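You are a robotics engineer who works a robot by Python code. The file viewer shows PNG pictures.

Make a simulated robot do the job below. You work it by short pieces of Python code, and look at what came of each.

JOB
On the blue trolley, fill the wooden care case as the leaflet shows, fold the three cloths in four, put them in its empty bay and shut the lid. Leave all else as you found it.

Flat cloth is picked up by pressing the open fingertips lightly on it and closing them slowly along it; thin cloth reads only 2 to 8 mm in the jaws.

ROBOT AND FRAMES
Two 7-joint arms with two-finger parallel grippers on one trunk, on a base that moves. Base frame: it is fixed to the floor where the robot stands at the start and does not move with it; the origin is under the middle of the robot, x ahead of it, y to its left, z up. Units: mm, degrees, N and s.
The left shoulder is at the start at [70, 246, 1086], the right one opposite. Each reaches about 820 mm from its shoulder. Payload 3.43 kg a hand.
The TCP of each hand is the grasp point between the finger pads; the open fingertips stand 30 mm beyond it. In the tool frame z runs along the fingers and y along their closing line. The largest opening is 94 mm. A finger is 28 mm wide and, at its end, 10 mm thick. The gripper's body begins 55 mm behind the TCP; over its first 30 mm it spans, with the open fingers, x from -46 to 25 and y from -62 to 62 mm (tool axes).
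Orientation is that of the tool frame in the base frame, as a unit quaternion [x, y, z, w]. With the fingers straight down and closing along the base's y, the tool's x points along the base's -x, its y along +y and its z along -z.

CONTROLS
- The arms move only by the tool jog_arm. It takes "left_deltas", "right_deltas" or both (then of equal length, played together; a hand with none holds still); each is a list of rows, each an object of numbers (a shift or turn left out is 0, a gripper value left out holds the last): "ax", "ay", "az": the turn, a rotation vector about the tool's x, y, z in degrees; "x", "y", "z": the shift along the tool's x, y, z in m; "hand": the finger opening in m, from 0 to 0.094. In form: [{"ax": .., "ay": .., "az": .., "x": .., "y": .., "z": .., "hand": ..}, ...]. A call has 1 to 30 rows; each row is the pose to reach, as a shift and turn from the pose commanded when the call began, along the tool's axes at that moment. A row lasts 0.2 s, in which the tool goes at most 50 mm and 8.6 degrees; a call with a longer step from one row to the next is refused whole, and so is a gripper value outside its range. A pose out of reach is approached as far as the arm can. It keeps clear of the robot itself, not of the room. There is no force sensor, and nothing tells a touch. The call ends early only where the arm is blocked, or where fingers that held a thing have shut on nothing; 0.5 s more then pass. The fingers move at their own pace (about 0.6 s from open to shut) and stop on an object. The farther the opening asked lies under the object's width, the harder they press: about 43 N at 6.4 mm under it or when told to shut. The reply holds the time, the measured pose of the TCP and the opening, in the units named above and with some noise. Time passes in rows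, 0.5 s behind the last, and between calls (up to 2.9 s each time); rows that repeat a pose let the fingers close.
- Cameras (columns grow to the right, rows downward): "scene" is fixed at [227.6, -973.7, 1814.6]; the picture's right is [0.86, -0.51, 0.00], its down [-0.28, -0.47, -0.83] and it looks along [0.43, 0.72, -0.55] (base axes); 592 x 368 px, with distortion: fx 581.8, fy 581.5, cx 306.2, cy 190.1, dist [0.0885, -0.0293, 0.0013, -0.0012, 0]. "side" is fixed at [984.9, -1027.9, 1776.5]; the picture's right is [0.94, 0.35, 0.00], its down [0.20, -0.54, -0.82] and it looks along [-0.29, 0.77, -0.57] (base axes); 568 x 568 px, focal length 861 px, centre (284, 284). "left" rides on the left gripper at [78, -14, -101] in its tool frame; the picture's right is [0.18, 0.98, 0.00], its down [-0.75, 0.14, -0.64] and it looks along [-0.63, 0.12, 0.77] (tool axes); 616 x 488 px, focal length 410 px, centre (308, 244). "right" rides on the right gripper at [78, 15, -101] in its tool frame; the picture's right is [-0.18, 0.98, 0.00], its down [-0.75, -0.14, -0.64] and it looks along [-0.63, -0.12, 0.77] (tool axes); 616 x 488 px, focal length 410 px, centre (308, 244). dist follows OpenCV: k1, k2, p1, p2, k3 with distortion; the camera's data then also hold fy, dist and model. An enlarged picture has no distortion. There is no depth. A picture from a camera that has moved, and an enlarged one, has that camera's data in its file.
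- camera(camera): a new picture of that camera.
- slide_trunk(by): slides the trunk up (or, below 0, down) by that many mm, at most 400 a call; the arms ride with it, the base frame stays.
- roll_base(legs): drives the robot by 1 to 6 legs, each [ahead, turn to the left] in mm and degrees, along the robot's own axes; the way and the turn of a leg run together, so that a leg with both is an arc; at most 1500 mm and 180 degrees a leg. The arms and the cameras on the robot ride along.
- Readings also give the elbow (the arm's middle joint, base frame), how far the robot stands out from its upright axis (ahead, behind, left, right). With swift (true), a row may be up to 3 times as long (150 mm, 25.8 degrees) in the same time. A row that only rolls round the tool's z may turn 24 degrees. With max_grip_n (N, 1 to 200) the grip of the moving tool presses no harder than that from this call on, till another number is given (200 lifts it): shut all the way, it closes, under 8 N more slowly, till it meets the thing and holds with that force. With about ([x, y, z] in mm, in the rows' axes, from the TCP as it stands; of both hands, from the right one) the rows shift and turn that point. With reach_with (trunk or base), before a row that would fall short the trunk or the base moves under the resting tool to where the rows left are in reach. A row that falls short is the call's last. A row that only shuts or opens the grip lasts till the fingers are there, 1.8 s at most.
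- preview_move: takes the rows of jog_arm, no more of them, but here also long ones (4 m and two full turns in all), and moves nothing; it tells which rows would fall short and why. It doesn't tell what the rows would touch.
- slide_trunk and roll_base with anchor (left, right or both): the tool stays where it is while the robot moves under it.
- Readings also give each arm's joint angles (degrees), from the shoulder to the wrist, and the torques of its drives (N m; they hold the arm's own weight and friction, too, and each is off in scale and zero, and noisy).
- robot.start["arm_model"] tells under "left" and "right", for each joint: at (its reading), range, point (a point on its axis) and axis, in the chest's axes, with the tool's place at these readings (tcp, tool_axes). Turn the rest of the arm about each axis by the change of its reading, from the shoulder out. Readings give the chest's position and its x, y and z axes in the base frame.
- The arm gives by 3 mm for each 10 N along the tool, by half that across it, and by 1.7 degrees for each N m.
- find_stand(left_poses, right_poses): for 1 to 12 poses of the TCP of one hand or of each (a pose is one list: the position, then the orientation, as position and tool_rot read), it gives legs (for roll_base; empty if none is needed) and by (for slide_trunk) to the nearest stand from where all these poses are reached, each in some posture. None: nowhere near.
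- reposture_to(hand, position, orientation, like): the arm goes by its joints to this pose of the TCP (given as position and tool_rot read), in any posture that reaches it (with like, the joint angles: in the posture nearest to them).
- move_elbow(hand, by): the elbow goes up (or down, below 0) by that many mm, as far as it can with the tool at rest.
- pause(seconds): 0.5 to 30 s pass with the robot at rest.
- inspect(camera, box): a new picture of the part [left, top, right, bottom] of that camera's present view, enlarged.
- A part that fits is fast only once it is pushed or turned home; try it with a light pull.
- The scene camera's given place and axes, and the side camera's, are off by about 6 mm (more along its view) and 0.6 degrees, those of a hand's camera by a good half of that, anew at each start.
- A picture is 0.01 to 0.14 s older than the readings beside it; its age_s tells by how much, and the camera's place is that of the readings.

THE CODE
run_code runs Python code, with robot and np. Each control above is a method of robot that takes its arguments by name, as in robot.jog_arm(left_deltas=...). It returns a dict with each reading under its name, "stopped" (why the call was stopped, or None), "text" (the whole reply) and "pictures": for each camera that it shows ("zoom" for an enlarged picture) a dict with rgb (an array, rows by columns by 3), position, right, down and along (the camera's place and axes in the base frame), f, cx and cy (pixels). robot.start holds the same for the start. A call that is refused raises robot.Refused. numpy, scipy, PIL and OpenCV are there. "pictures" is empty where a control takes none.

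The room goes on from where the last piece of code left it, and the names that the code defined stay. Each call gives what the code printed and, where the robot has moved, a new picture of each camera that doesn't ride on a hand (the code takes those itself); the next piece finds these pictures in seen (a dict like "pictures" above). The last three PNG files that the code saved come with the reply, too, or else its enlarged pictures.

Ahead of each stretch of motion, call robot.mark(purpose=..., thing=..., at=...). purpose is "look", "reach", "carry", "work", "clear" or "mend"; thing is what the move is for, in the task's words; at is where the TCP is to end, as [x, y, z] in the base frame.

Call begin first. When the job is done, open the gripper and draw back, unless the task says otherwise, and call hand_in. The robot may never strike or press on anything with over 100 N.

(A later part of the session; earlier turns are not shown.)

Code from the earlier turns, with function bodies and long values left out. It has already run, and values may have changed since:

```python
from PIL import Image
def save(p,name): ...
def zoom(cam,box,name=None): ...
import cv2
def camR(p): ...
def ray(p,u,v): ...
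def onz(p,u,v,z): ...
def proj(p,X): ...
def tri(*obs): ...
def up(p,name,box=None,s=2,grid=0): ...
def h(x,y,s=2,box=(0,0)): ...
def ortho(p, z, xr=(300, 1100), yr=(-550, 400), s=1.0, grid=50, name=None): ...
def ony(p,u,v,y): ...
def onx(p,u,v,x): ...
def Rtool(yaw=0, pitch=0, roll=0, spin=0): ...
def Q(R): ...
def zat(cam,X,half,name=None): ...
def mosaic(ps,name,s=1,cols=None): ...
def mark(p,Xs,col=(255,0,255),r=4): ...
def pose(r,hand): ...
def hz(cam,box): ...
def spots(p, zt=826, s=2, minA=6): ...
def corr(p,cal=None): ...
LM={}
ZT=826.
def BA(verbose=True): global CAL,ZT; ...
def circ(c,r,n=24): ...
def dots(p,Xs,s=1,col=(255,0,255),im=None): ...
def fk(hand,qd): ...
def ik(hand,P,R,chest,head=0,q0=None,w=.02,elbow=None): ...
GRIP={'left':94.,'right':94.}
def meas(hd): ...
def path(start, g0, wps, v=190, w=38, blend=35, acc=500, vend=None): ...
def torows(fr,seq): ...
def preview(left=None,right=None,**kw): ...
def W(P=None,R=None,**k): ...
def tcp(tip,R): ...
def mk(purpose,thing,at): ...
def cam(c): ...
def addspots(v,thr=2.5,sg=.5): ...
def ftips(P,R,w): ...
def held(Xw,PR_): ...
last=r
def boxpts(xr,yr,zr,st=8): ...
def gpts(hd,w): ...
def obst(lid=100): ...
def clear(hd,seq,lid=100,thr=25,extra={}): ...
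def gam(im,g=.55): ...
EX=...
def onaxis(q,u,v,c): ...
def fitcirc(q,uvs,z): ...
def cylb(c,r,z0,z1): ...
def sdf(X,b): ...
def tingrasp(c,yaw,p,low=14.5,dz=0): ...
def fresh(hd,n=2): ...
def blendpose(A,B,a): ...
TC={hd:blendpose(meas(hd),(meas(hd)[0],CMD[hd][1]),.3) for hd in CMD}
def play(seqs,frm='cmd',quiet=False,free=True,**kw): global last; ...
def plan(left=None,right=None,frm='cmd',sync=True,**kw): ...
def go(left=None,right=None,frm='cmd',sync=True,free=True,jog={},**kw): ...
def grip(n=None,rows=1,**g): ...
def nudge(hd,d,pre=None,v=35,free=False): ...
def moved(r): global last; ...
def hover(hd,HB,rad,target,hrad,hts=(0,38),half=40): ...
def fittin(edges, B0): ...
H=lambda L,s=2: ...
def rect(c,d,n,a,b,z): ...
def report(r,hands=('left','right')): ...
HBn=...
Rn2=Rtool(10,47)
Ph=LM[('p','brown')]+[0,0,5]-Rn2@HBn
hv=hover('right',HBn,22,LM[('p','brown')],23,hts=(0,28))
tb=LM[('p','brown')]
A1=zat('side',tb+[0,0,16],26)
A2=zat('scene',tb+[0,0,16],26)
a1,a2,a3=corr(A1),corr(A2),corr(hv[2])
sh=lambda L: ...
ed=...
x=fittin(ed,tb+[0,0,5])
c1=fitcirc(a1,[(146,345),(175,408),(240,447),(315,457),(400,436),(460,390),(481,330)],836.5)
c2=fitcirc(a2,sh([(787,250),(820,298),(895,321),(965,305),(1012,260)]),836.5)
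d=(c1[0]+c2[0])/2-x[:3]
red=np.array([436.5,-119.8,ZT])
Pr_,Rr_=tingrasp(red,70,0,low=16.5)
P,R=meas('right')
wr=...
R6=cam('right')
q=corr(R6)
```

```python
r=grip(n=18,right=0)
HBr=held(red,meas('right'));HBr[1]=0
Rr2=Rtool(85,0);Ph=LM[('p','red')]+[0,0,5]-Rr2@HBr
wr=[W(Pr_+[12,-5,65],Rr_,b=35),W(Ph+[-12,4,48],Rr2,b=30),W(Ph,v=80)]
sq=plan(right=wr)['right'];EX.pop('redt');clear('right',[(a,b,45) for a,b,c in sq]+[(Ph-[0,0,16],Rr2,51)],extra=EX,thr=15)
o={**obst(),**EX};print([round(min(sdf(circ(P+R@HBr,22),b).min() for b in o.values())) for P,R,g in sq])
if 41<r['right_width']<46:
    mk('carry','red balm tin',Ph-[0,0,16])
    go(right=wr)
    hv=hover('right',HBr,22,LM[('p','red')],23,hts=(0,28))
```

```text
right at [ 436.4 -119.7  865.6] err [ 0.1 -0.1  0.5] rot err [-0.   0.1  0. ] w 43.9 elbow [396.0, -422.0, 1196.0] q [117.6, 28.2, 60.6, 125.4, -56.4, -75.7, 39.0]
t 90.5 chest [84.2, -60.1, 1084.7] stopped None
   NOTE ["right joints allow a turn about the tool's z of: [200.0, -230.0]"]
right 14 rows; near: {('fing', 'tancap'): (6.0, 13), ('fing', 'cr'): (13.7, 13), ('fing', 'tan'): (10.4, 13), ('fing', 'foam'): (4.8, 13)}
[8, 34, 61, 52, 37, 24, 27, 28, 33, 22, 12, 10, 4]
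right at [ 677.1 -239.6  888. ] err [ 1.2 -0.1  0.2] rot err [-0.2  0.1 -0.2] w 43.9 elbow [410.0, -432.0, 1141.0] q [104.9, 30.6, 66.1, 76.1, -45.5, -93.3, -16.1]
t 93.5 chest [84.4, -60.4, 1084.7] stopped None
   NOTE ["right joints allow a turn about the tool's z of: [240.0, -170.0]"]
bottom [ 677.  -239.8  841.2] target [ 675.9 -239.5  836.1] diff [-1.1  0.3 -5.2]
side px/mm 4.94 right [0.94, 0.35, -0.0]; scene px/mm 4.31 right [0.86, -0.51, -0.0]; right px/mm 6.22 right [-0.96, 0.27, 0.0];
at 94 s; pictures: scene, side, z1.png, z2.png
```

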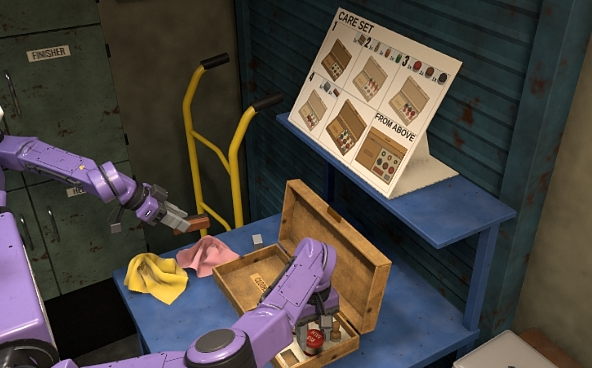

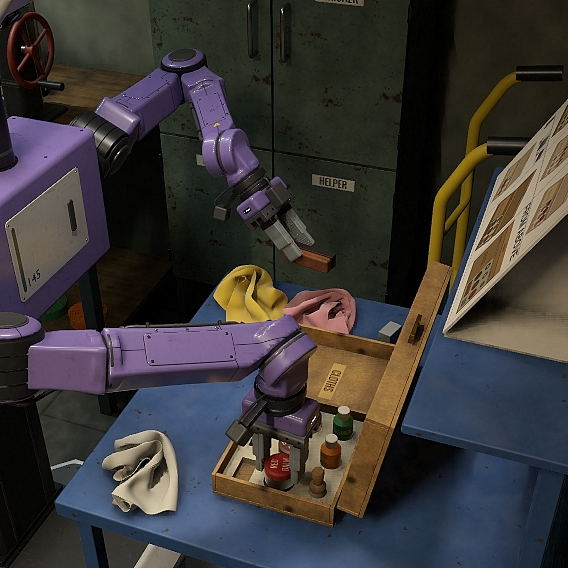

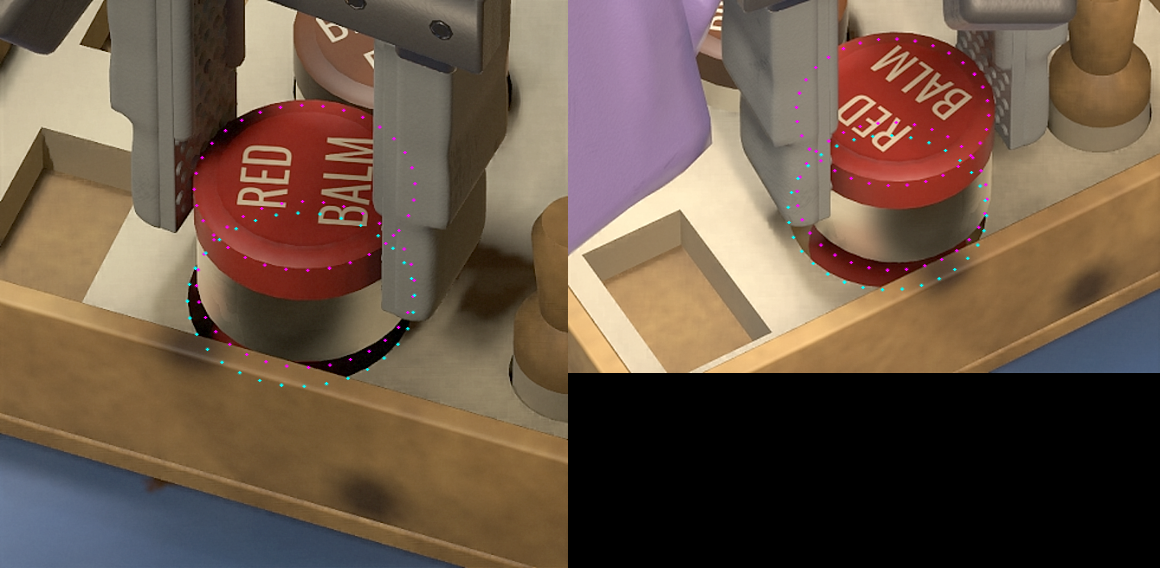

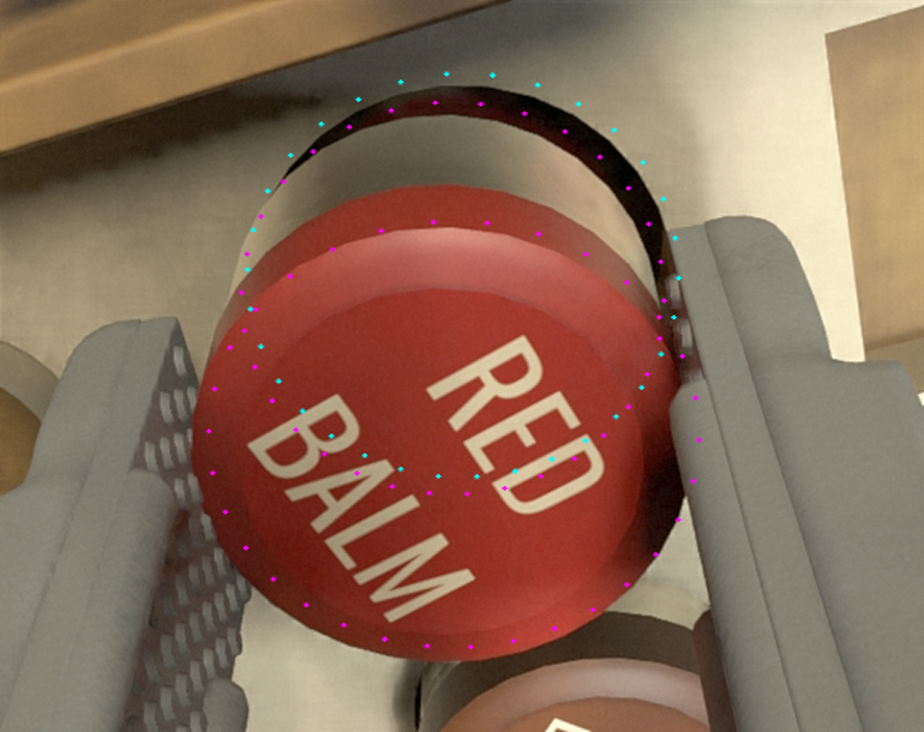

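```python
nudge('right',[-1.1,0.0,-16.2],pre=[-1.1,0,-2])
tb=LM[('p','red')]
a=zat('side',tb+[0,0,12],32);b=zat('scene',tb+[0,0,12],34);mosaic([gam(a['rgb'],.7),b],'z1.png')
P,R=meas('left');tip=P+30*R[:,2]
Bs=zat('side',tip,42);Bc=zat('scene',tip,40);mosaic([gam(Bs['rgb'],.6)],'z2.png',2);mosaic([gam(Bc['rgb'],.6)],'z3.png',2)
PLb=(P,R)
```

```text
right at [ 675.5 -240.   871.7] err [-0.5 -0.4 -0.1] rot err [0.1 0.1 0.1] w 43.9 elbow [411.0, -432.0, 1135.0] q [103.6, 30.6, 65.3, 76.4, -47.1, -91.0, -16.8]
t 94.5 chest [84.3, -60.4, 1084.7] stopped None
   NOTE ["right joints allow a turn about the tool's z of: [240.0, -170.0]"]
moved [ -1.6  -0.4 -16.3]
at 95 s; pictures: scene, side, z1.png, z2.png, z3.png
```

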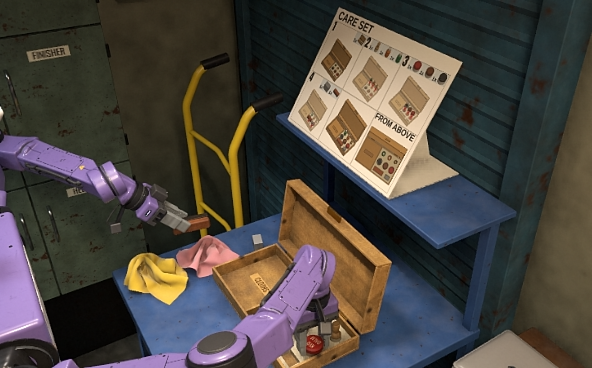

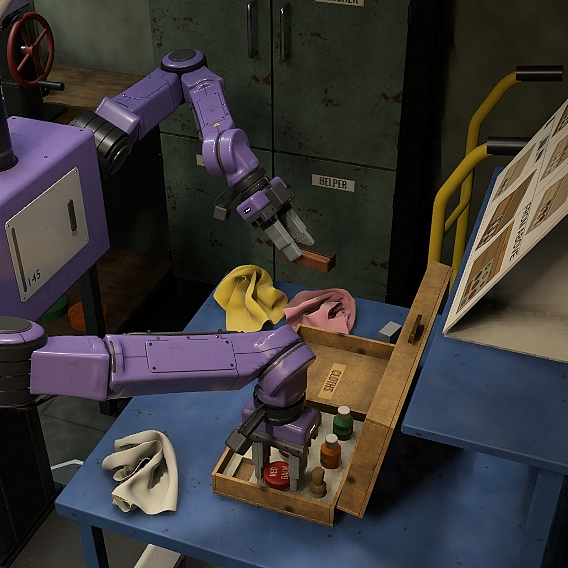

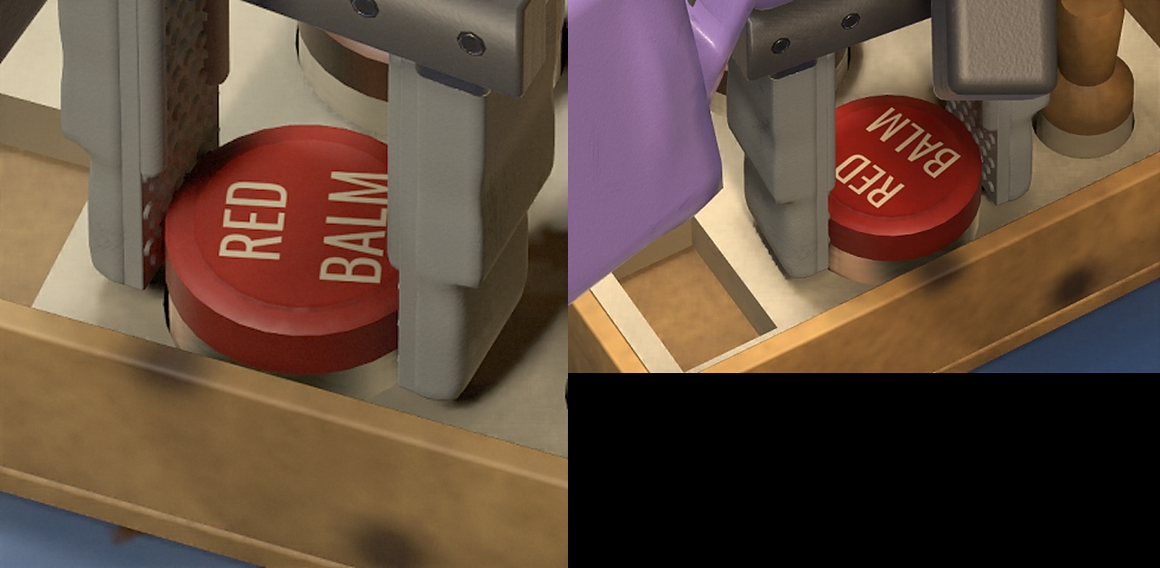

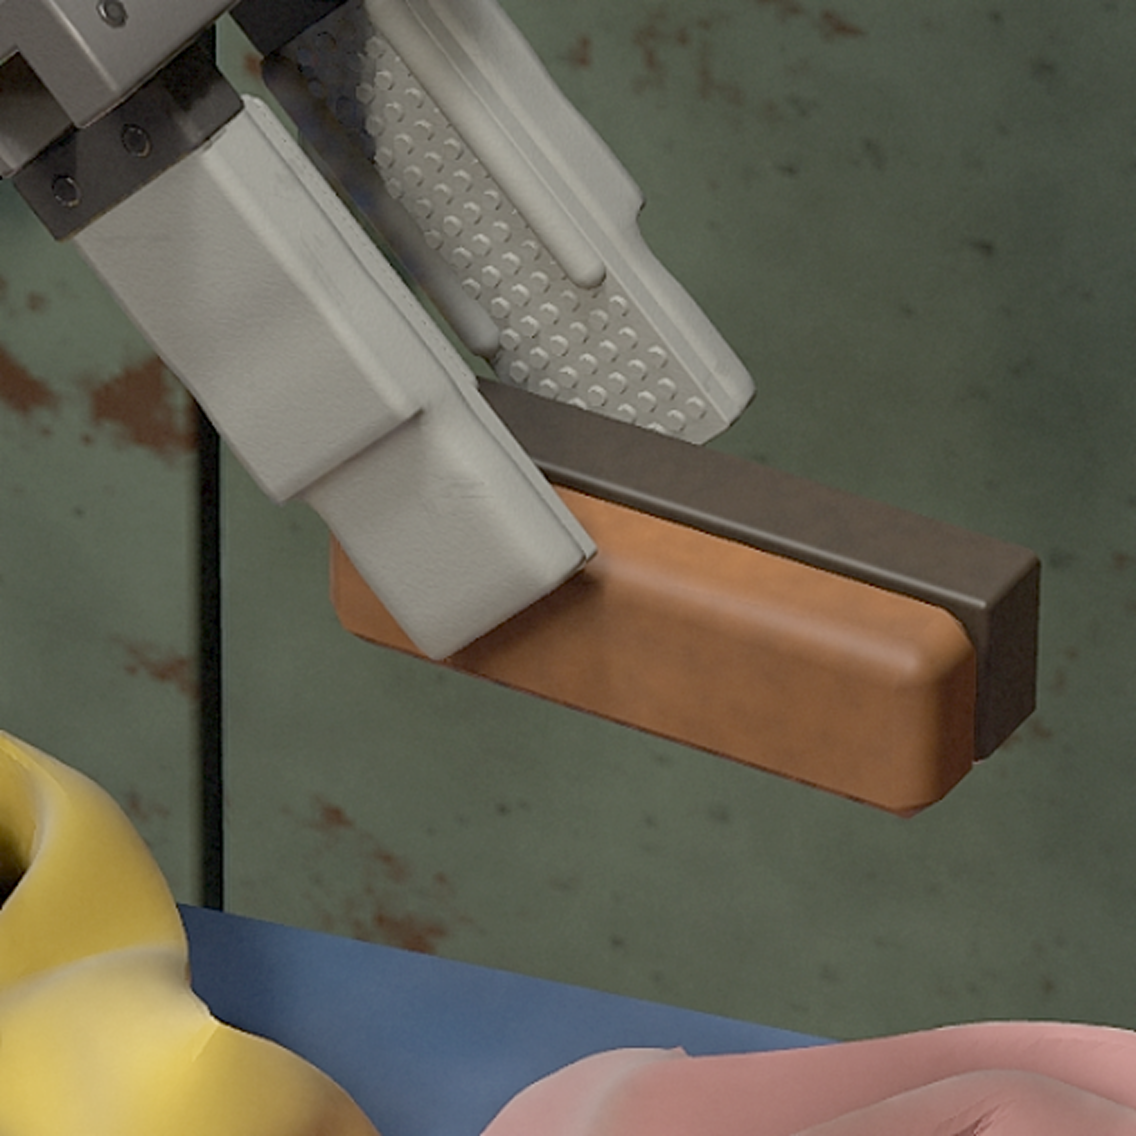

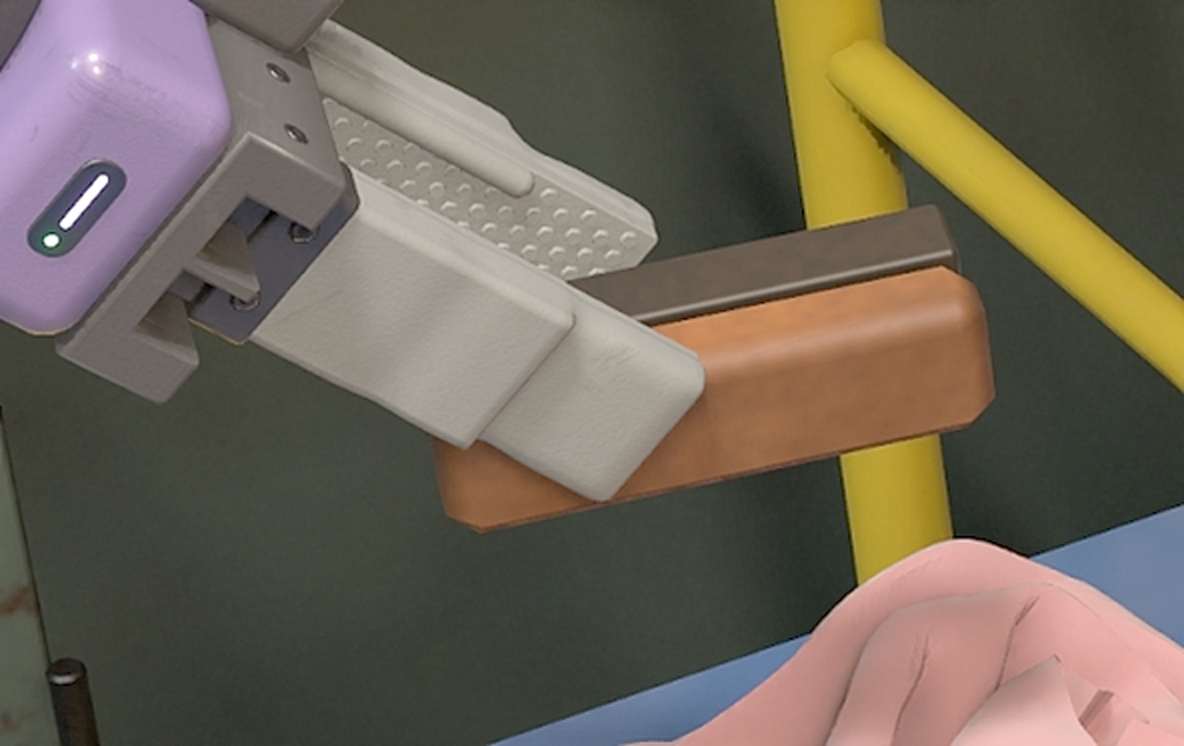

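```python
P,R=PLb
def onplane(q,u,v,X0,n):
    o,d=ray(q,u,v);return o+d*((X0-o)@n)/(d@n)
qs,qc=corr(Bs),corr(Bc)
def tl(q,u,v,y): return R.T@(onplane(q,*h(u,v),P+y*R[:,1],R[:,1])-P)
A=np.array([tl(qs,480,376,16),tl(qs,1038,553,16),tl(qs,1035,712,16),tl(qc,570,280,16),tl(qc,937,205,16)]);print(A)
print('tri far corner',R.T@(tri((qs,*h(1038,553)),(qc,*h(937,205)))[0]-P),R.T@(tri((qs,*h(985,604)),(qc,*h(953,254)))[0]-P))
a_=A[1]-A[0];a_/=np.linalg.norm(a_);a2_=A[4]-A[3];a2_/=np.linalg.norm(a2_);print(a_.round(3).tolist(),a2_.round(3).tolist())
aL=(a_+a2_);aL[1]=0;aL/=np.linalg.norm(aL);uL=np.array([0,-1.,0]);sL=np.cross(aL,uL);sL=-sL if sL[2]>0 else sL
print('a',aL.round(3).tolist(),'s',sL.round(3).tolist())
for X in [tl(qs,330,570,-13),tl(qs,350,632,-13),tl(qs,905,817,-13),tl(qs,972,650,-3),tl(qc,432,436,-13),tl(qc,483,531,-13),tl(qc,995,400,-13)]+list(A): print(round(X@aL,1),round(X@sL,1))
```

```text
[[ 14.5  16.    6.9]
 [-44.8  16.   66.1]
 [-27.6  16.   84. ]
 [  0.   16.   22.2]
 [-43.8  16.   66.3]]
tri far corner [-43.7  16.8  66.5] [-43.1   2.9  66.5]
[-0.707, -0.0, 0.707] [-0.705, 0.0, 0.709]
a [-0.706, 0.0, 0.708] s [-0.708, -0.0, -0.706]
-11.2 -31.5
-8.2 -40.3
75.4 -40.5
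79.1 -19.0
-12.8 -20.2
-7.0 -41.4
79.4 -37.0
-5.3 -15.1
78.4 -15.0
79.0 -39.7
15.7 -15.7
77.9 -15.8
at 95 s; pictures: none, as the robot has not moved
```

```python
CB=34*aL-28*sL   # brush centre in the left tool frame
psi=np.radians(-5);ph=np.radians(42)
aW=np.array([np.cos(psi),np.sin(psi),0]);lW=np.array([-aW[1],aW[0],0]);zW=np.array([0,0,1.])
uW=-lW*np.cos(ph)+zW*np.sin(ph);sW=lW*np.sin(ph)+zW*np.cos(ph)
RLh=np.stack([aW,uW,sW],1)@np.stack([aL,uL,sL],1).T;print(np.linalg.det(RLh))
Cw=np.array([530,-30,915.]);PLh=Cw-RLh@CB
RRh=np.stack([-aW,np.cross(-uW,-aW),-uW],1);tipR=Cw+20*aW+2*uW;PRh=tcp(tipR,RRh)
from scipy.spatial import cKDTree
def hh(PL_,RL_,wl_,PR_,RR_,wr_):
    A=PL_+np.concatenate(list(gpts('left',wl_).values()))@RL_.T;B=PR_+np.concatenate(list(gpts('right',wr_).values()))@RR_.T
    return cKDTree(A).query(B)[0].min().round(1)
print('hand gap',hh(PLh,RLh,33,PRh,RRh,44),hh(PLh,RLh,50,PRh,RRh,26))
P,R=meas('right');GRIP['right']=51
wr=[W(P+[-3,0,55],R,v=110,b=30),W(PRh+50*uW+[10,-10,0],RRh,g=46,b=30)]
wl=[W(PLh,RLh)]
sq=plan(left=wl,right=wr+[W(PRh)]);clear('left',sq['left'],extra=EX);clear('right',sq['right'],extra=EX,thr=15);preview(left=wl,right=wr+[W(PRh)])
print([hh(*a,*b) for a,b in zip(sq['left'],sq['right'])]);GRIP['right']=0
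```

```text
1.0
hand gap 10.5 9.0
left 19 rows; near: {}
right 19 rows; near: {('fing', 'cr'): (13.8, 0), ('fing', 'foam'): (14.6, 0), ('fing', 'tan'): (11.5, 0), ('fing', 'tancap'): (6.9, 0)}
19 rows: left hand would fall short: row 3, 4, 5, 6, 7, 8, 9, 10, 11, 12, 13, 14, 15, 16, 17, 18, 19 (row 3: joint 4 at its end (1 is at the shoulder); short by 8.0 mm and 2.0 degrees; the last pose is in reach with the trunk moved by 50.0 mm; with reach_with the robot looks for a place from which the rows are in reach)
[np.float64(360.0), np.float64(355.6), np.float64(344.6), np.float64(333.5), np.float64(316.1), np.float64(298.0), np.float64(273.7), np.float64(245.7), np.float64(218.6), np.float64(192.4), np.float64(167.5), np.float64(144.0), np.float64(121.1), np.float64(97.1), np.float64(75.5), np.float64(58.7), np.float64(37.0), np.float64(11.6), np.float64(11.0)]
at 95 s; pictures: scene, side
```

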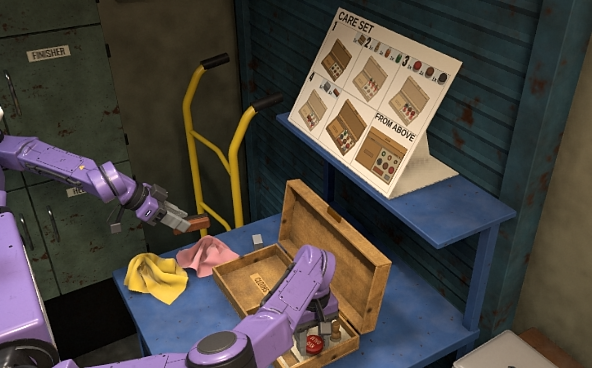

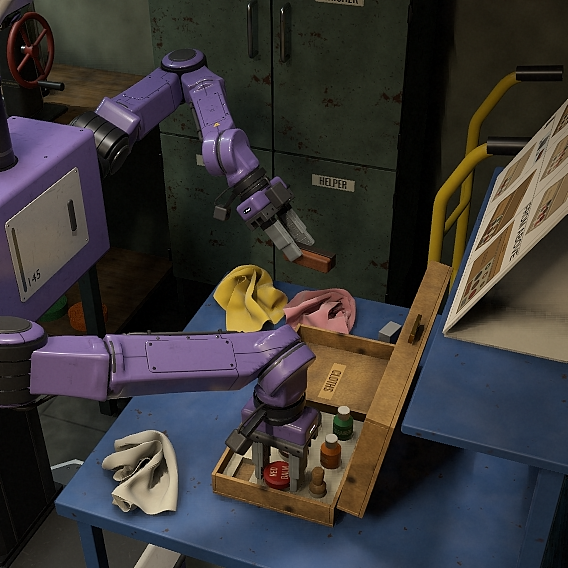

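```python
Cw=np.array([610,-60,935.]);PLh=Cw-RLh@CB;tipR=Cw+20*aW+2*uW;PRh=tcp(tipR,RRh)
P,R=meas('right');GRIP['right']=51
wr=[W(P+[-3,0,55],R,v=110,b=30),W(PRh+45*uW,RRh,g=46,b=30)]
wl=[W(PLh,RLh)]
sq=plan(left=wl,right=wr+[W(PRh)]);clear('left',sq['left'],extra=EX);clear('right',sq['right'],extra=EX,thr=15);preview(left=wl,right=wr+[W(PRh)])
sq=plan(left=wl,right=wr);print([float(hh(*a,*b)) for a,b in zip(sq['left'],sq['right'])]);GRIP['right']=0
```

```text
left 19 rows; near: {}
right 19 rows; near: {('fing', 'cr'): (13.8, 0), ('fing', 'foam'): (14.4, 0), ('fing', 'tan'): (11.5, 0), ('fing', 'tancap'): (6.9, 0)}
19 rows: every row is in reach
[359.2, 352.6, 338.7, 323.0, 302.9, 282.4, 258.4, 228.0, 198.0, 169.0, 141.4, 115.0, 90.0, 66.7, 50.0, 41.6, 38.6]
at 95 s; pictures: scene, side
```

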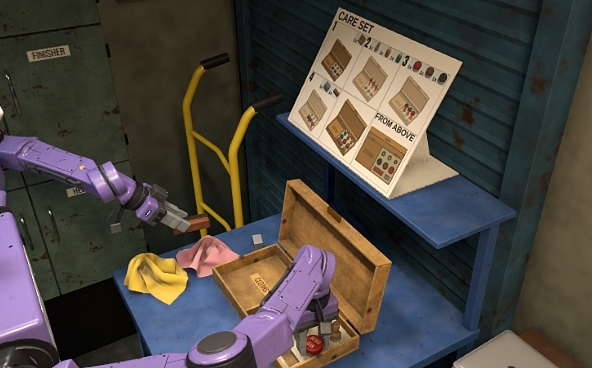

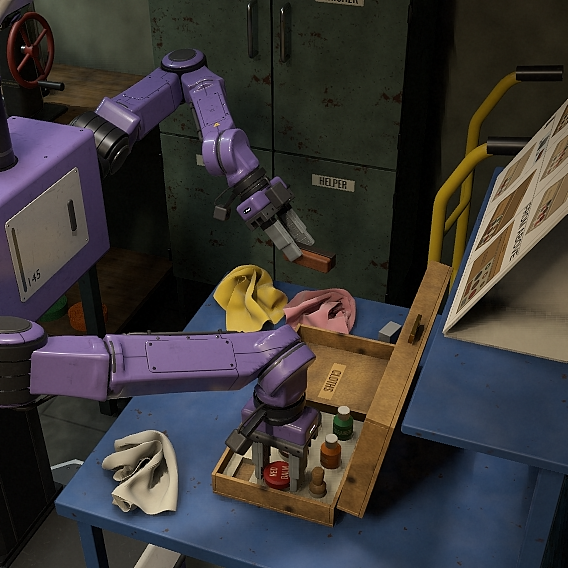

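```python
mk('clear','red balm tin',wr[0]['P'])
grip(right=51)
mk('mend','brush',PRh)
go(left=wl,right=wr)
PLm,RLm=meas('left');Cm=PLm+RLm@CB;am,um,sm=RLm@aL,RLm@uL,RLm@sL
def box3(C,a,s,u,la,ls,us): return np.array([C+a*i*la+s*j*ls+u*k for i in np.linspace(-1,1,13) for j in(-1,1) for k in us]+[C+a*i*la+s*j*ls+u*k for i in(-1,1) for j in np.linspace(-1,1,5) for k in us])
R7=cam('right');q=corr(R7)
Image.fromarray(dots(q,box3(Cm,am,sm,um,45,13,(17,0)),im=gam(cv2.resize(R7['rgb'],None,fx=2,fy=2,interpolation=cv2.INTER_CUBIC),.7),s=2)).save('z1.png')
```

```text
right at [ 675.2 -240.1  871.5] err [-0.4 -0.6 -0.2] rot err [ 0.3 -0.1 -0.1] w 50.9 elbow [410.0, -434.0, 1134.0] q [103.6, 31.0, 65.4, 76.8, -47.4, -90.5, -17.0]
t 95.1 chest [84.1, -60.5, 1084.7] stopped None
   NOTE ["right joints allow a turn about the tool's z of: [240.0, -170.0]"]
left at [578.8 -38.5 955.2] err [ 1.  -0.1 -0.6] rot err [ 0.2  0.1 -0.2] w 32.9 elbow [367.0, 368.0, 1165.0] q [114.7, 44.3, 60.7, 129.3, -134.8, -44.8, 145.0]
right at [ 624.8 -118.8  986.6] err [-0.1 -0.1  0.1] rot err [-0.   0.   0.1] w 44.9 elbow [369.0, -485.0, 1166.0] q [113.8, 42.6, 64.4, 96.0, -20.3, -53.1, 47.2]
t 99.3 chest [84.3, -60.6, 1083.9] stopped None
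   NOTE ["left joints allow a turn about the tool's z of: [360.0, -70.0]", "right joints allow a turn about the tool's z of: [170.0, -260.0]"]
at 99 s; pictures: scene, side, z1.png
```

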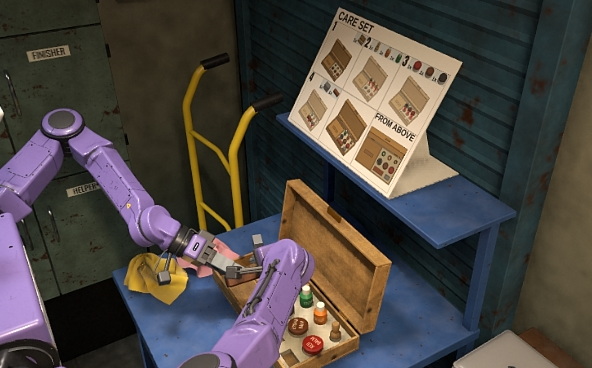

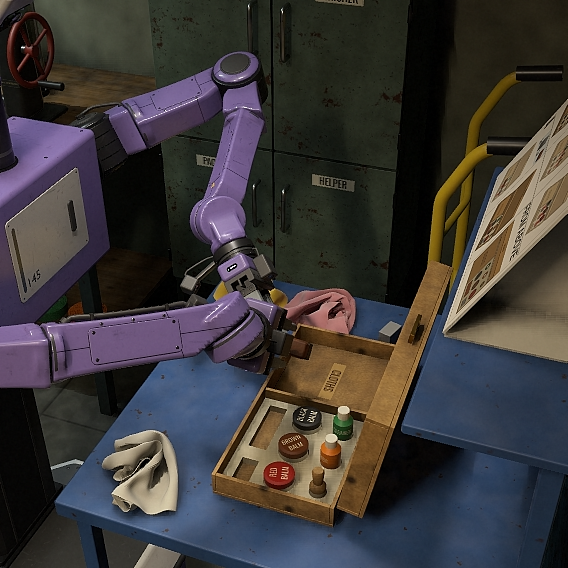

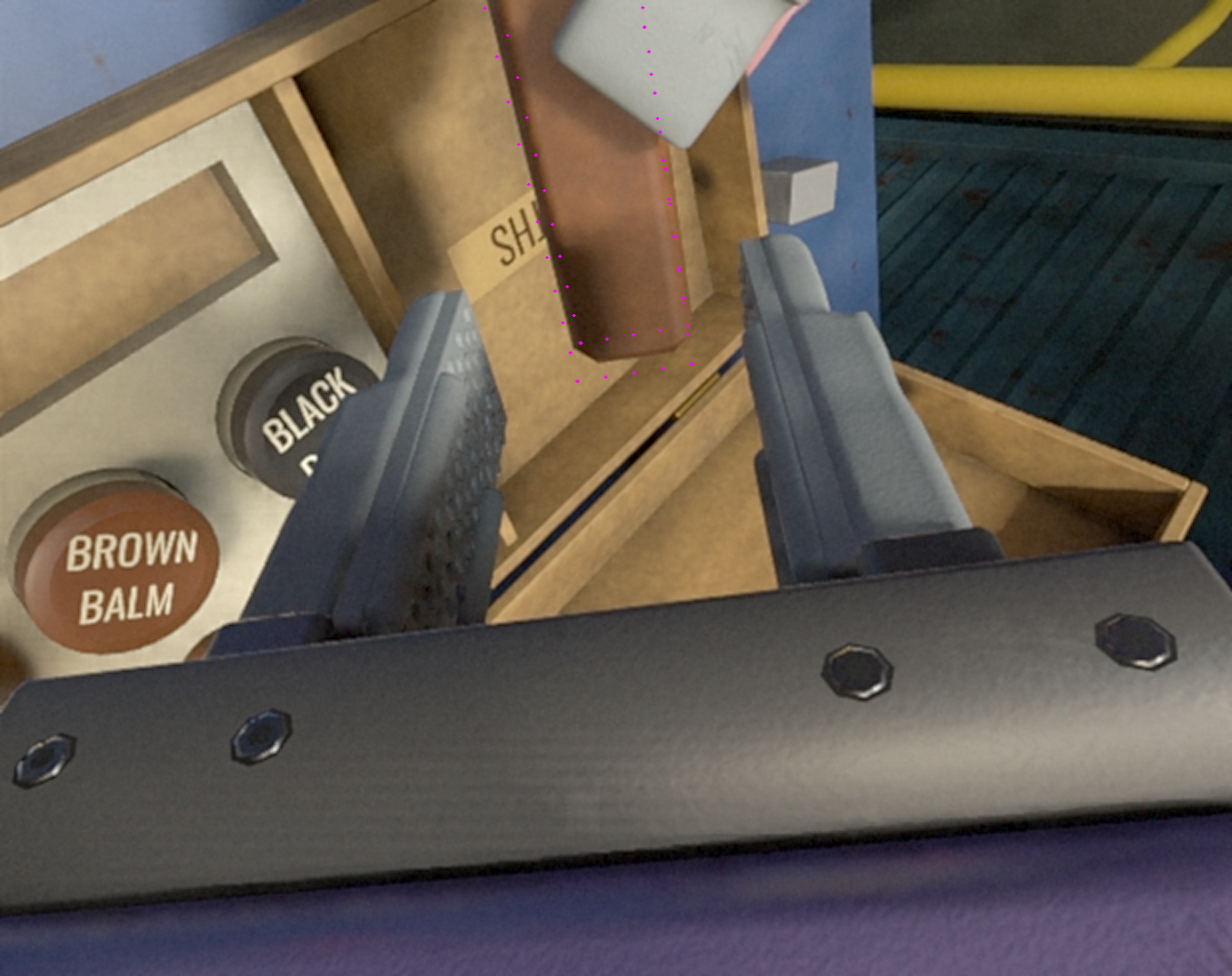

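```python
RRh=np.stack([-am,np.cross(-um,-am),-um],1);PRh=tcp(Cm+20*am+2*um,RRh)
go(right=[W(PRh,RRh,g=38,v=70)])
r=grip(n=28,right=0)
if 23<r['right_width']<28:
    PLm,RLm=meas('left');Pm,Rm=meas('right')
    CBr=Rm.T@(PLm+RLm@CB-Pm);ABr=Rm.T@RLm@np.stack([aL,sL,uL],1);print(CBr,ABr.round(3).tolist())
    grip(left=50)
K1s=zat('side',(736,145,840),26);K2s=zat('scene',(736,145,840),26);mosaic([K1s,K2s],'z1.png')
R8=cam('right');Image.fromarray(gam(R8['rgb'],.7)).save('z2.png')
```

```text
right at [628.4 -86.2 956.2] err [-0.3 -0.5  0.6] rot err [-0.  -0.2 -0. ] w 38.0 elbow [388.0, -463.0, 1158.0] q [110.4, 37.3, 63.6, 94.2, -22.1, -46.7, 45.3]
t 100.7 chest [84.2, -60.4, 1083.9] stopped None
   NOTE ["right joints allow a turn about the tool's z of: [180.0, -250.0]"]
right at [628.6 -85.8 956.1] err [0.1 0.2 0.2] rot err [ 0.1 -0.1 -0. ] w 26.9 elbow [388.0, -462.0, 1157.0] q [110.4, 37.3, 63.7, 94.2, -22.1, -46.6, 45.2]
t 101.5 chest [84.2, -60.4, 1083.9] stopped None
   NOTE ["right joints allow a turn about the tool's z of: [180.0, -250.0]"]
[20.1 -0.5 32.6] [[-1.0, -0.005, -0.003], [-0.005, 1.0, 0.002], [0.003, 0.002, -1.0]]
left at [578.9 -38.5 955.9] err [ 0.5 -0.1  0.5] rot err [ 0.2  0.2 -0.2] w 50.0 elbow [366.0, 368.0, 1166.0] q [114.9, 44.3, 60.7, 129.3, -134.4, -44.6, 144.7]
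t 102.1 chest [84.2, -60.5, 1083.9] stopped None
   NOTE ["left joints allow a turn about the tool's z of: [360.0, -70.0]"]
at 102 s; pictures: scene, side, z1.png, z2.png
```

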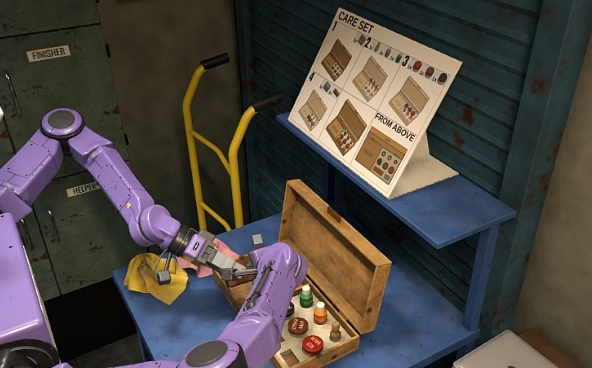

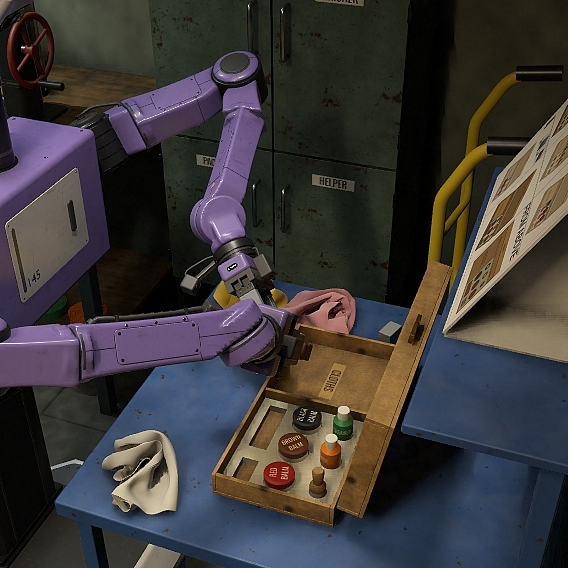

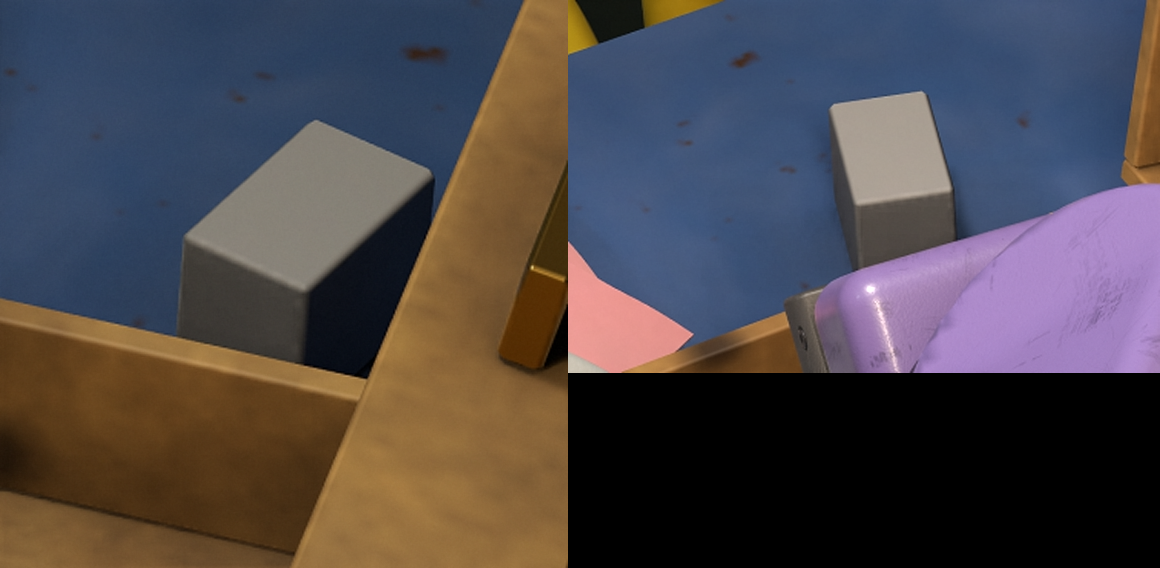

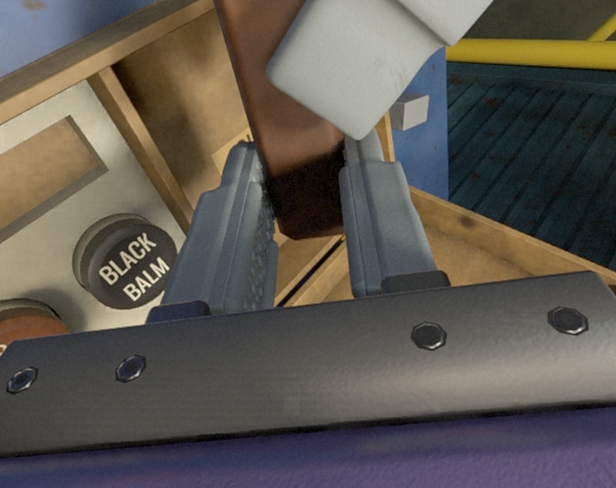

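```python
qa,qb=corr(K1s),corr(K2s)
cs=[tri((qa,*a),(qb,b[0]-568,b[1]))[0] for a,b in [((316,120),(830,104)),((434,172),(926,91)),((305,291),(952,191)),((184,237),(857,205))]]
cs=np.array(cs);print(cs);bkc=cs.mean(0);dl=(cs[0]+cs[1]-cs[2]-cs[3])/2;dw=(cs[1]+cs[2]-cs[0]-cs[3])/2
ang=(np.degrees(np.arctan2(dl[1],dl[0]))*2+np.degrees(np.arctan2(dw[1],dw[0]))+90)/3;print(bkc,np.linalg.norm(dl),np.linalg.norm(dw),ang)
s1=np.array([LM[('p','slot1 '+k)] for k in 'abcd']);s1c=s1.mean(0);d=(s1[0]+s1[1]-s1[2]-s1[3]);sy=np.degrees(np.arctan2(d[1],d[0]));print('slot1',s1,s1c,sy)
EX['redt']=(LM[('p','red')],22.5,825,856)
Rs1=Rtool(sy,0);HBb=CBr+[0,0,17];HBb[1]=0;Ps1=s1c+[0,0,5]-Rs1@HBb
Pk_,Rk_=tingrasp([*bkc[:2],ZT],ang-180,20,low=14)
P,R=TC['left']
wl=[W(P-48*R[:,2],R,v=120,b=25),W([650,110,985],Rtool(-60,22),g=50,b=50),W(Pk_+[-3,6,48],Rk_,g=46,b=25)]
wr=[W(Ps1+[0,0,50],Rs1,b=30),W(Ps1,v=80)]
sl_=plan(left=wl)['left'];sr_=[(*TC['right'],0)]*3+plan(right=wr)['right']
N=max(len(sl_),len(sr_));pad=lambda s:s+[s[-1]]*(N-len(s))
print([float(hh(*a,b[0],b[1],27)) for a,b in zip(pad(sl_),pad(sr_))])
clear('left',sl_+[(Pk_,Rk_,40)],extra=EX,thr=20);clear('right',[(a,b,27) for a,b,c in sr_]+[(Ps1-[0,0,16],Rs1,33)],extra=EX,thr=15);preview(left=wl+[W(Pk_)],right=wr)
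```

```text
[[731.8 167.6 847.4]
 [753.4 159.7 848.2]
 [741.8 123.4 847.7]
 [720.2 129.7 847.9]]
[736.8 145.1 847.8] 38.93654530131634 22.71247376224942 72.31820288661963
slot1 [[ 606.4  -98.5  836.9]
 [ 635.   -97.8  836.7]
 [ 635.8 -190.   836.3]
 [ 607.  -190.9  837.3]] [ 621.1 -144.3  836.8] 90.44587713801884
[15.9, 33.2, 42.2, 43.9, 46.5, 54.9, 64.6, 73.2, 85.2, 100.2, 116.9, 134.7, 143.8, 154.3, 167.2, 179.4, 187.2, 198.1, 211.9, 218.3, 218.3]
left 21 rows; near: {('cam', 'truck'): (5.8, 19), ('fing', 'table'): (13.5, 20), ('fing', 'block'): (-7.2, 20)}
right 22 rows; near: {('fing', 'front'): (1.3, 21), ('fing', 'blackt'): (5.2, 21), ('fing', 'foam'): (8.5, 21)}
22 rows: every row is in reach
at 102 s; pictures: scene, side
```

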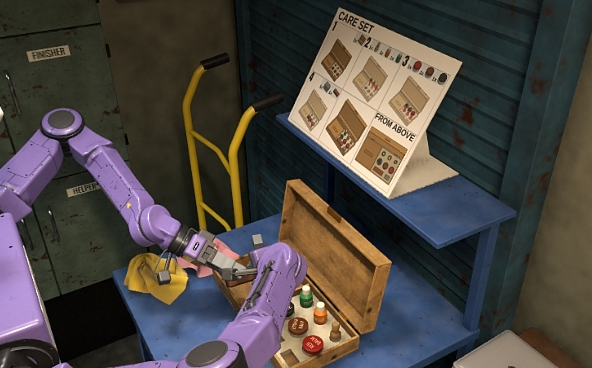

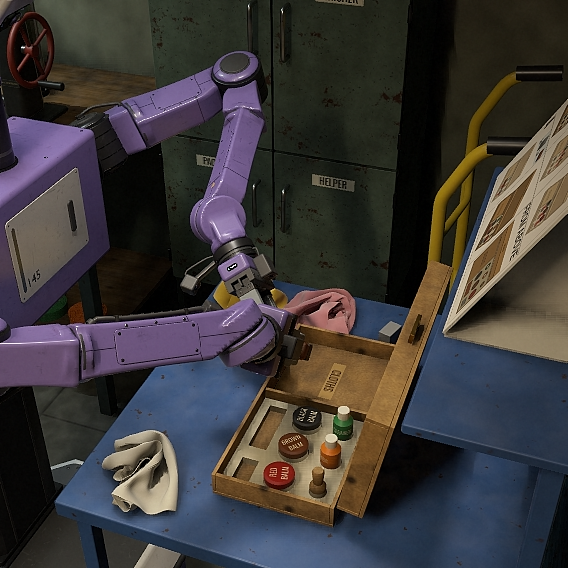

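```python
EX.pop('block')
s2c=np.array([(LM[('p','slot2 a')][0]+LM[('p','slot2 b')][0])/2+.2,-236.0,836.7]);print(s2c)
Pk_,Rk_=tingrasp([*bkc[:2],ZT],ang-180,14,low=14)
wl=[W(P-48*R[:,2],R,v=120,b=25),W([650,100,985],Rtool(-60,20),g=50,b=50),W(Pk_+[-4,-2,45],Rk_,g=46,b=25)]
P2_,R2_=tingrasp([*s2c[:2],825.5],sy-180,14,low=14)
clear('left',plan(left=wl+[W(Pk_,g=40)])['left']+[(P2_,R2_,30)],extra=EX,thr=25)
ch=np.array(last['chest position'])
for P_,R_ in((Pk_,Rk_),(P2_,R2_),(P2_+[0,0,50],R2_)): print(ik('left',P_,R_,ch,0,last['left_joint angles'],elbow=[500,400,1100])[:2])
```

```text
[ 621.9 -236.   836.7]
left 23 rows; near: {('fing', 'table'): (13.5, 21), ('cam', 'truck'): (22.6, 21), ('fing', 'front'): (0.3, 22), ('fing', 'cr'): (17.8, 22), ('fing', 'foam'): (2.5, 22), ('fing', 'brownt'): (24.5, 22), ('fing', 'redt'): (6.5, 22)}
(array([ 108.2,  -10.7,  -26.8,   45.3, -163. ,   90.3,   30.4]), np.float64(0.11311277927746971))
(array([ 128.3,  -22. ,   25.9,   74.9, -163. ,   40.7,   91.1]), np.float64(72.40198491753692))
(array([ 135.1,  -22. ,   26.4,   75.8, -163. ,   46.3,   91.6]), np.float64(71.95712826645811))
at 102 s; pictures: none, as the robot has not moved
```

```python
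Pk_,Rk_=tingrasp([*bkc[:2],ZT],ang-180,14,low=16)
P2_,R2_=tingrasp([*s2c[:2],825.5],sy-180,14,low=16)
wl=[W(P-48*R[:,2],R,v=120,b=25),W([650,100,985],Rtool(-60,20),g=50,b=50),W(Pk_+[-4,-2,45],Rk_,g=46,b=25)]
preview(left=wl+[W(Pk_),W(Pk_+[-30,0,70]),W(P2_+[0,0,60],R2_),W(P2_)],right=[W([560,-400,980],Rtool(30,0),v=400),W([560,-401,980],v=1)])
```

```text
35 rows: every row is in reach
at 102 s; pictures: scene, side
```

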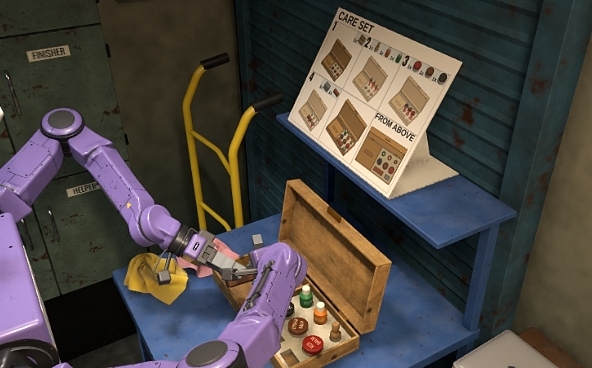

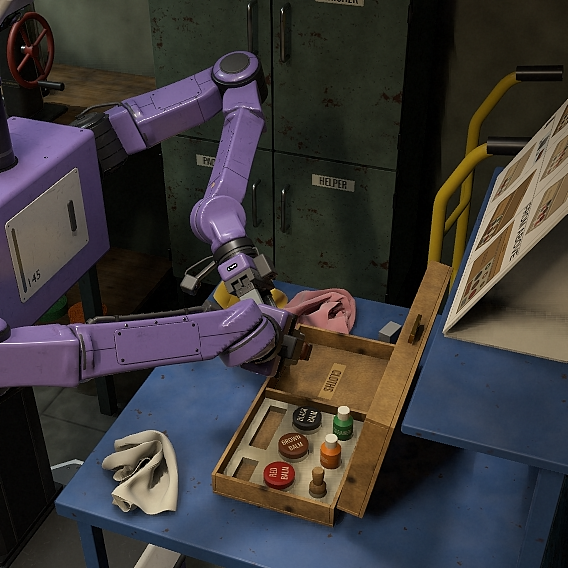

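```python
mk('carry','brush',Ps1-[0,0,16])
sl_=plan(left=wl)['left'];sr_=[(*TC['right'],0)]*3+plan(right=wr)['right']
play({'left':sl_,'right':sr_})
Pm,Rm=meas('right');B=Pm+Rm@HBb;print('bottom',B,'target',s1c)
def rpts(c,yaw,a,b):
    d=np.array([np.cos(np.radians(yaw)),np.sin(np.radians(yaw)),0]);n=np.array([-d[1],d[0],0]);return rect(np.array(c),d,n,a,b,c[2])
a=zat('side',s1c+[0,0,10],50);b=zat('scene',s1c+[0,0,10],45);c=cam('right')
ims=[dots(corr(p),rpts(s1c,sy,46.2,14.3),col=(0,255,255),im=dots(corr(p),np.r_[rpts(B,sy,44,12.5),rpts(B+[0,0,30],sy,45,13.5)],im=gam(p['rgb'],.7))) for p in(a,b,c)]
mosaic(ims[:2],'z1.png');mosaic(ims[2:],'z2.png',2)
```

```text
left at [734.1 147.4 911.5] err [-0.   0.2 -0.8] rot err [-0.1  0.1 -0. ] w 47.0 elbow [427.0, 282.0, 1125.0] q [101.0, 25.1, 67.0, 48.6, -25.6, -99.7, -58.2]
right at [ 620.6 -124.   890.6] err [-0.3  0.2 -0.9] rot err [ 0.2 -0.1 -0.3] w 26.9 elbow [423.0, -386.0, 1157.0] q [107.4, 20.8, 66.5, 84.8, -45.3, -89.3, -6.0]
t 106.8 chest [84.1, -60.4, 1084.6] stopped None
   NOTE ["left joints allow a turn about the tool's z of: [120.0, -250.0]", "right joints allow a turn about the tool's z of: [220.0, -200.0]"]
bottom [ 620.7 -143.9  840.9] target [ 621.1 -144.3  836.8]
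at 107 s; pictures: scene, side, z1.png, z2.png
```

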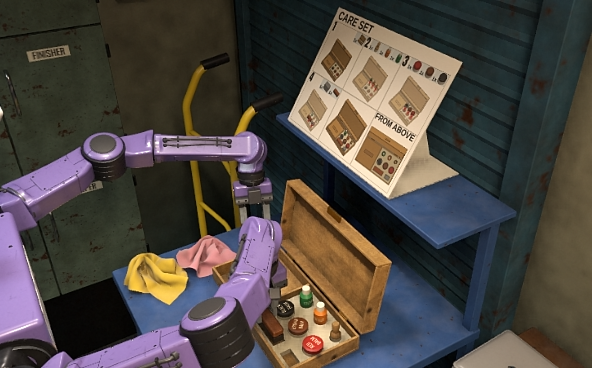

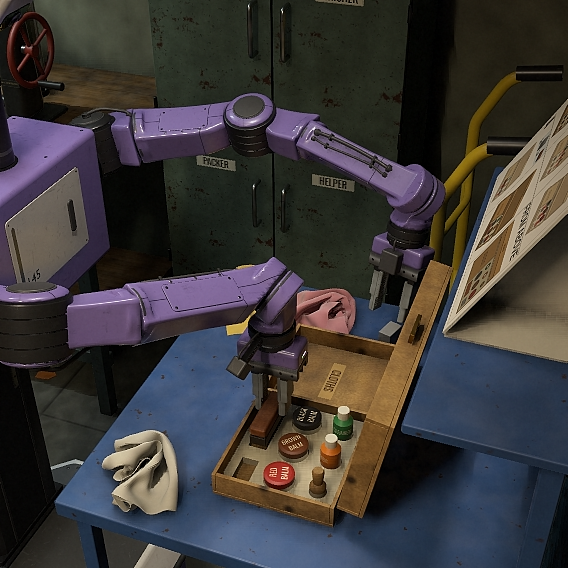

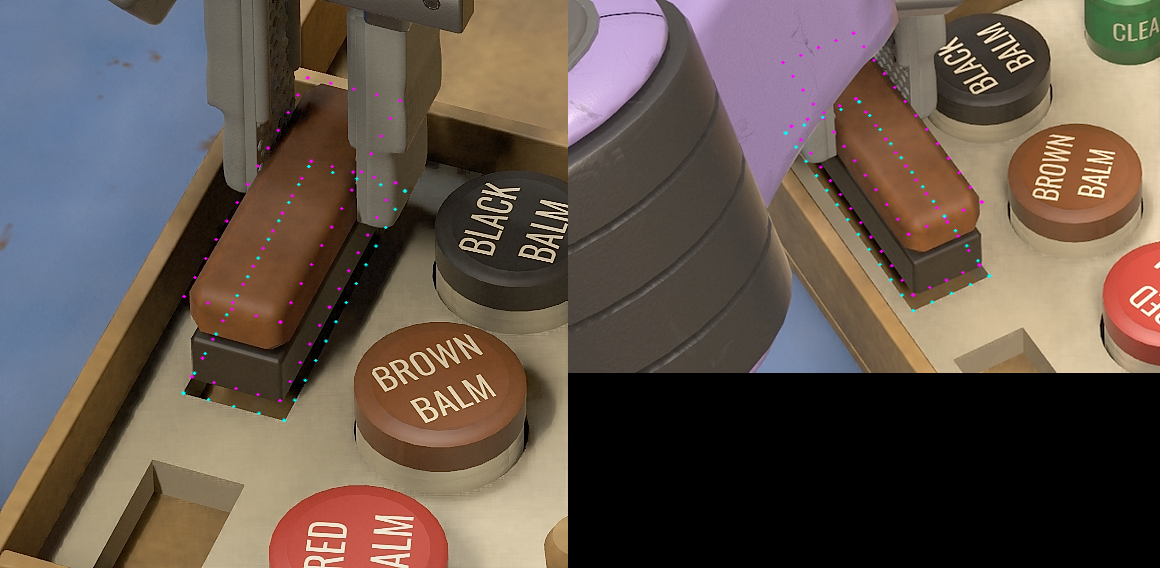

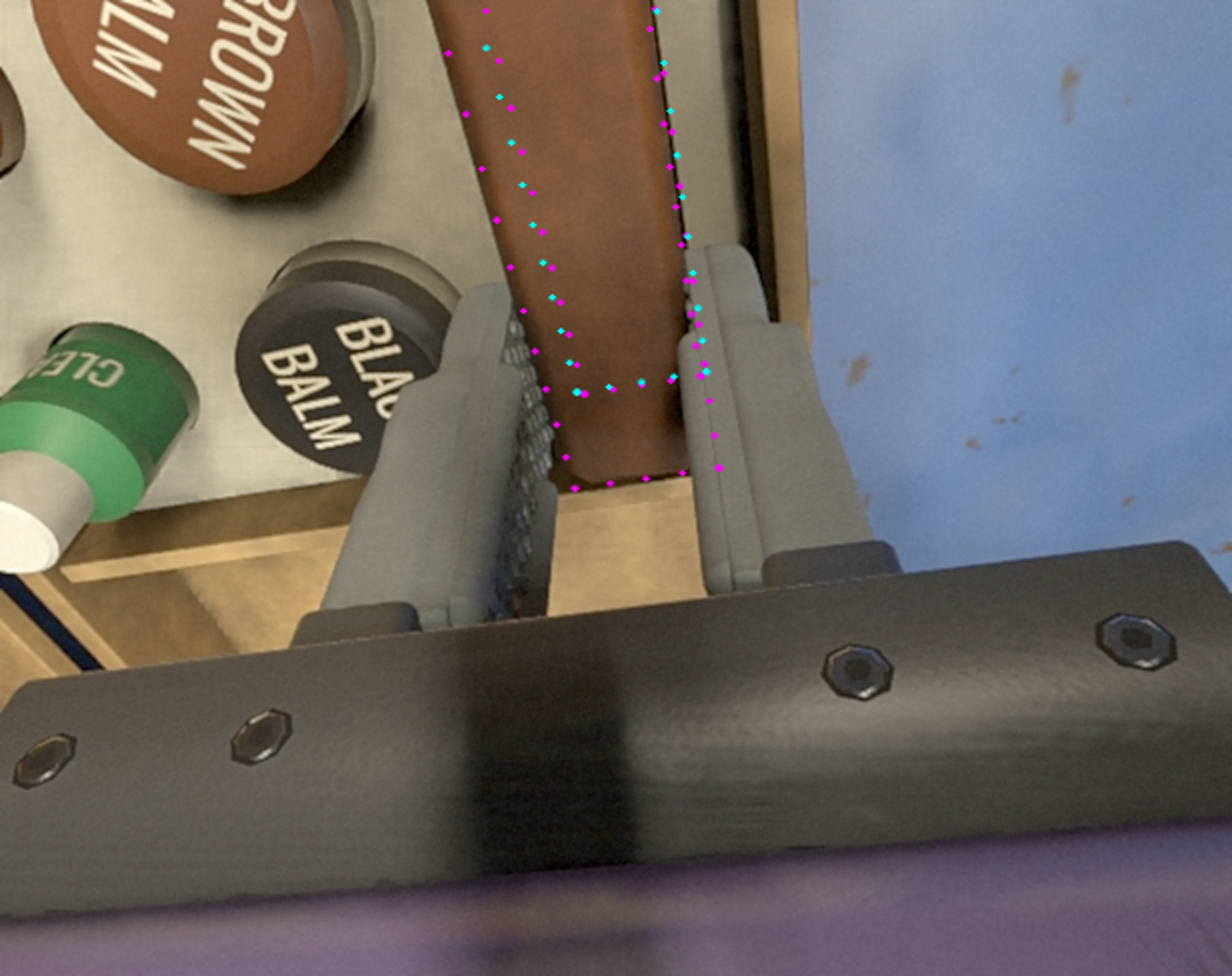

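```python
nudge('right',[0.4,-0.2,-15.4],pre=[0.4,-0.2,-1.5])
a=zat('side',s1c+[0,0,10],50);mosaic([gam(a['rgb'],.7)],'z1.png')
L7=cam('left');Image.fromarray(dots(corr(L7),np.r_[rpts(bkc,ang,19.5,11.5),rpts([*bkc[:2],ZT],ang,19.5,11.5)],2)).save('z2.png')
```

```text
right at [ 621.  -124.2  875.7] err [0.  0.  0.5] rot err [-0.1  0.1  0. ] w 26.9 elbow [426.0, -386.0, 1147.0] q [105.1, 20.9, 67.1, 84.6, -47.7, -88.6, -5.8]
t 107.7 chest [84.1, -60.4, 1084.6] stopped None
   NOTE ["right joints allow a turn about the tool's z of: [220.0, -180.0]"]
moved [  0.4  -0.2 -14.9]
at 108 s; pictures: scene, side, z1.png, z2.png
```

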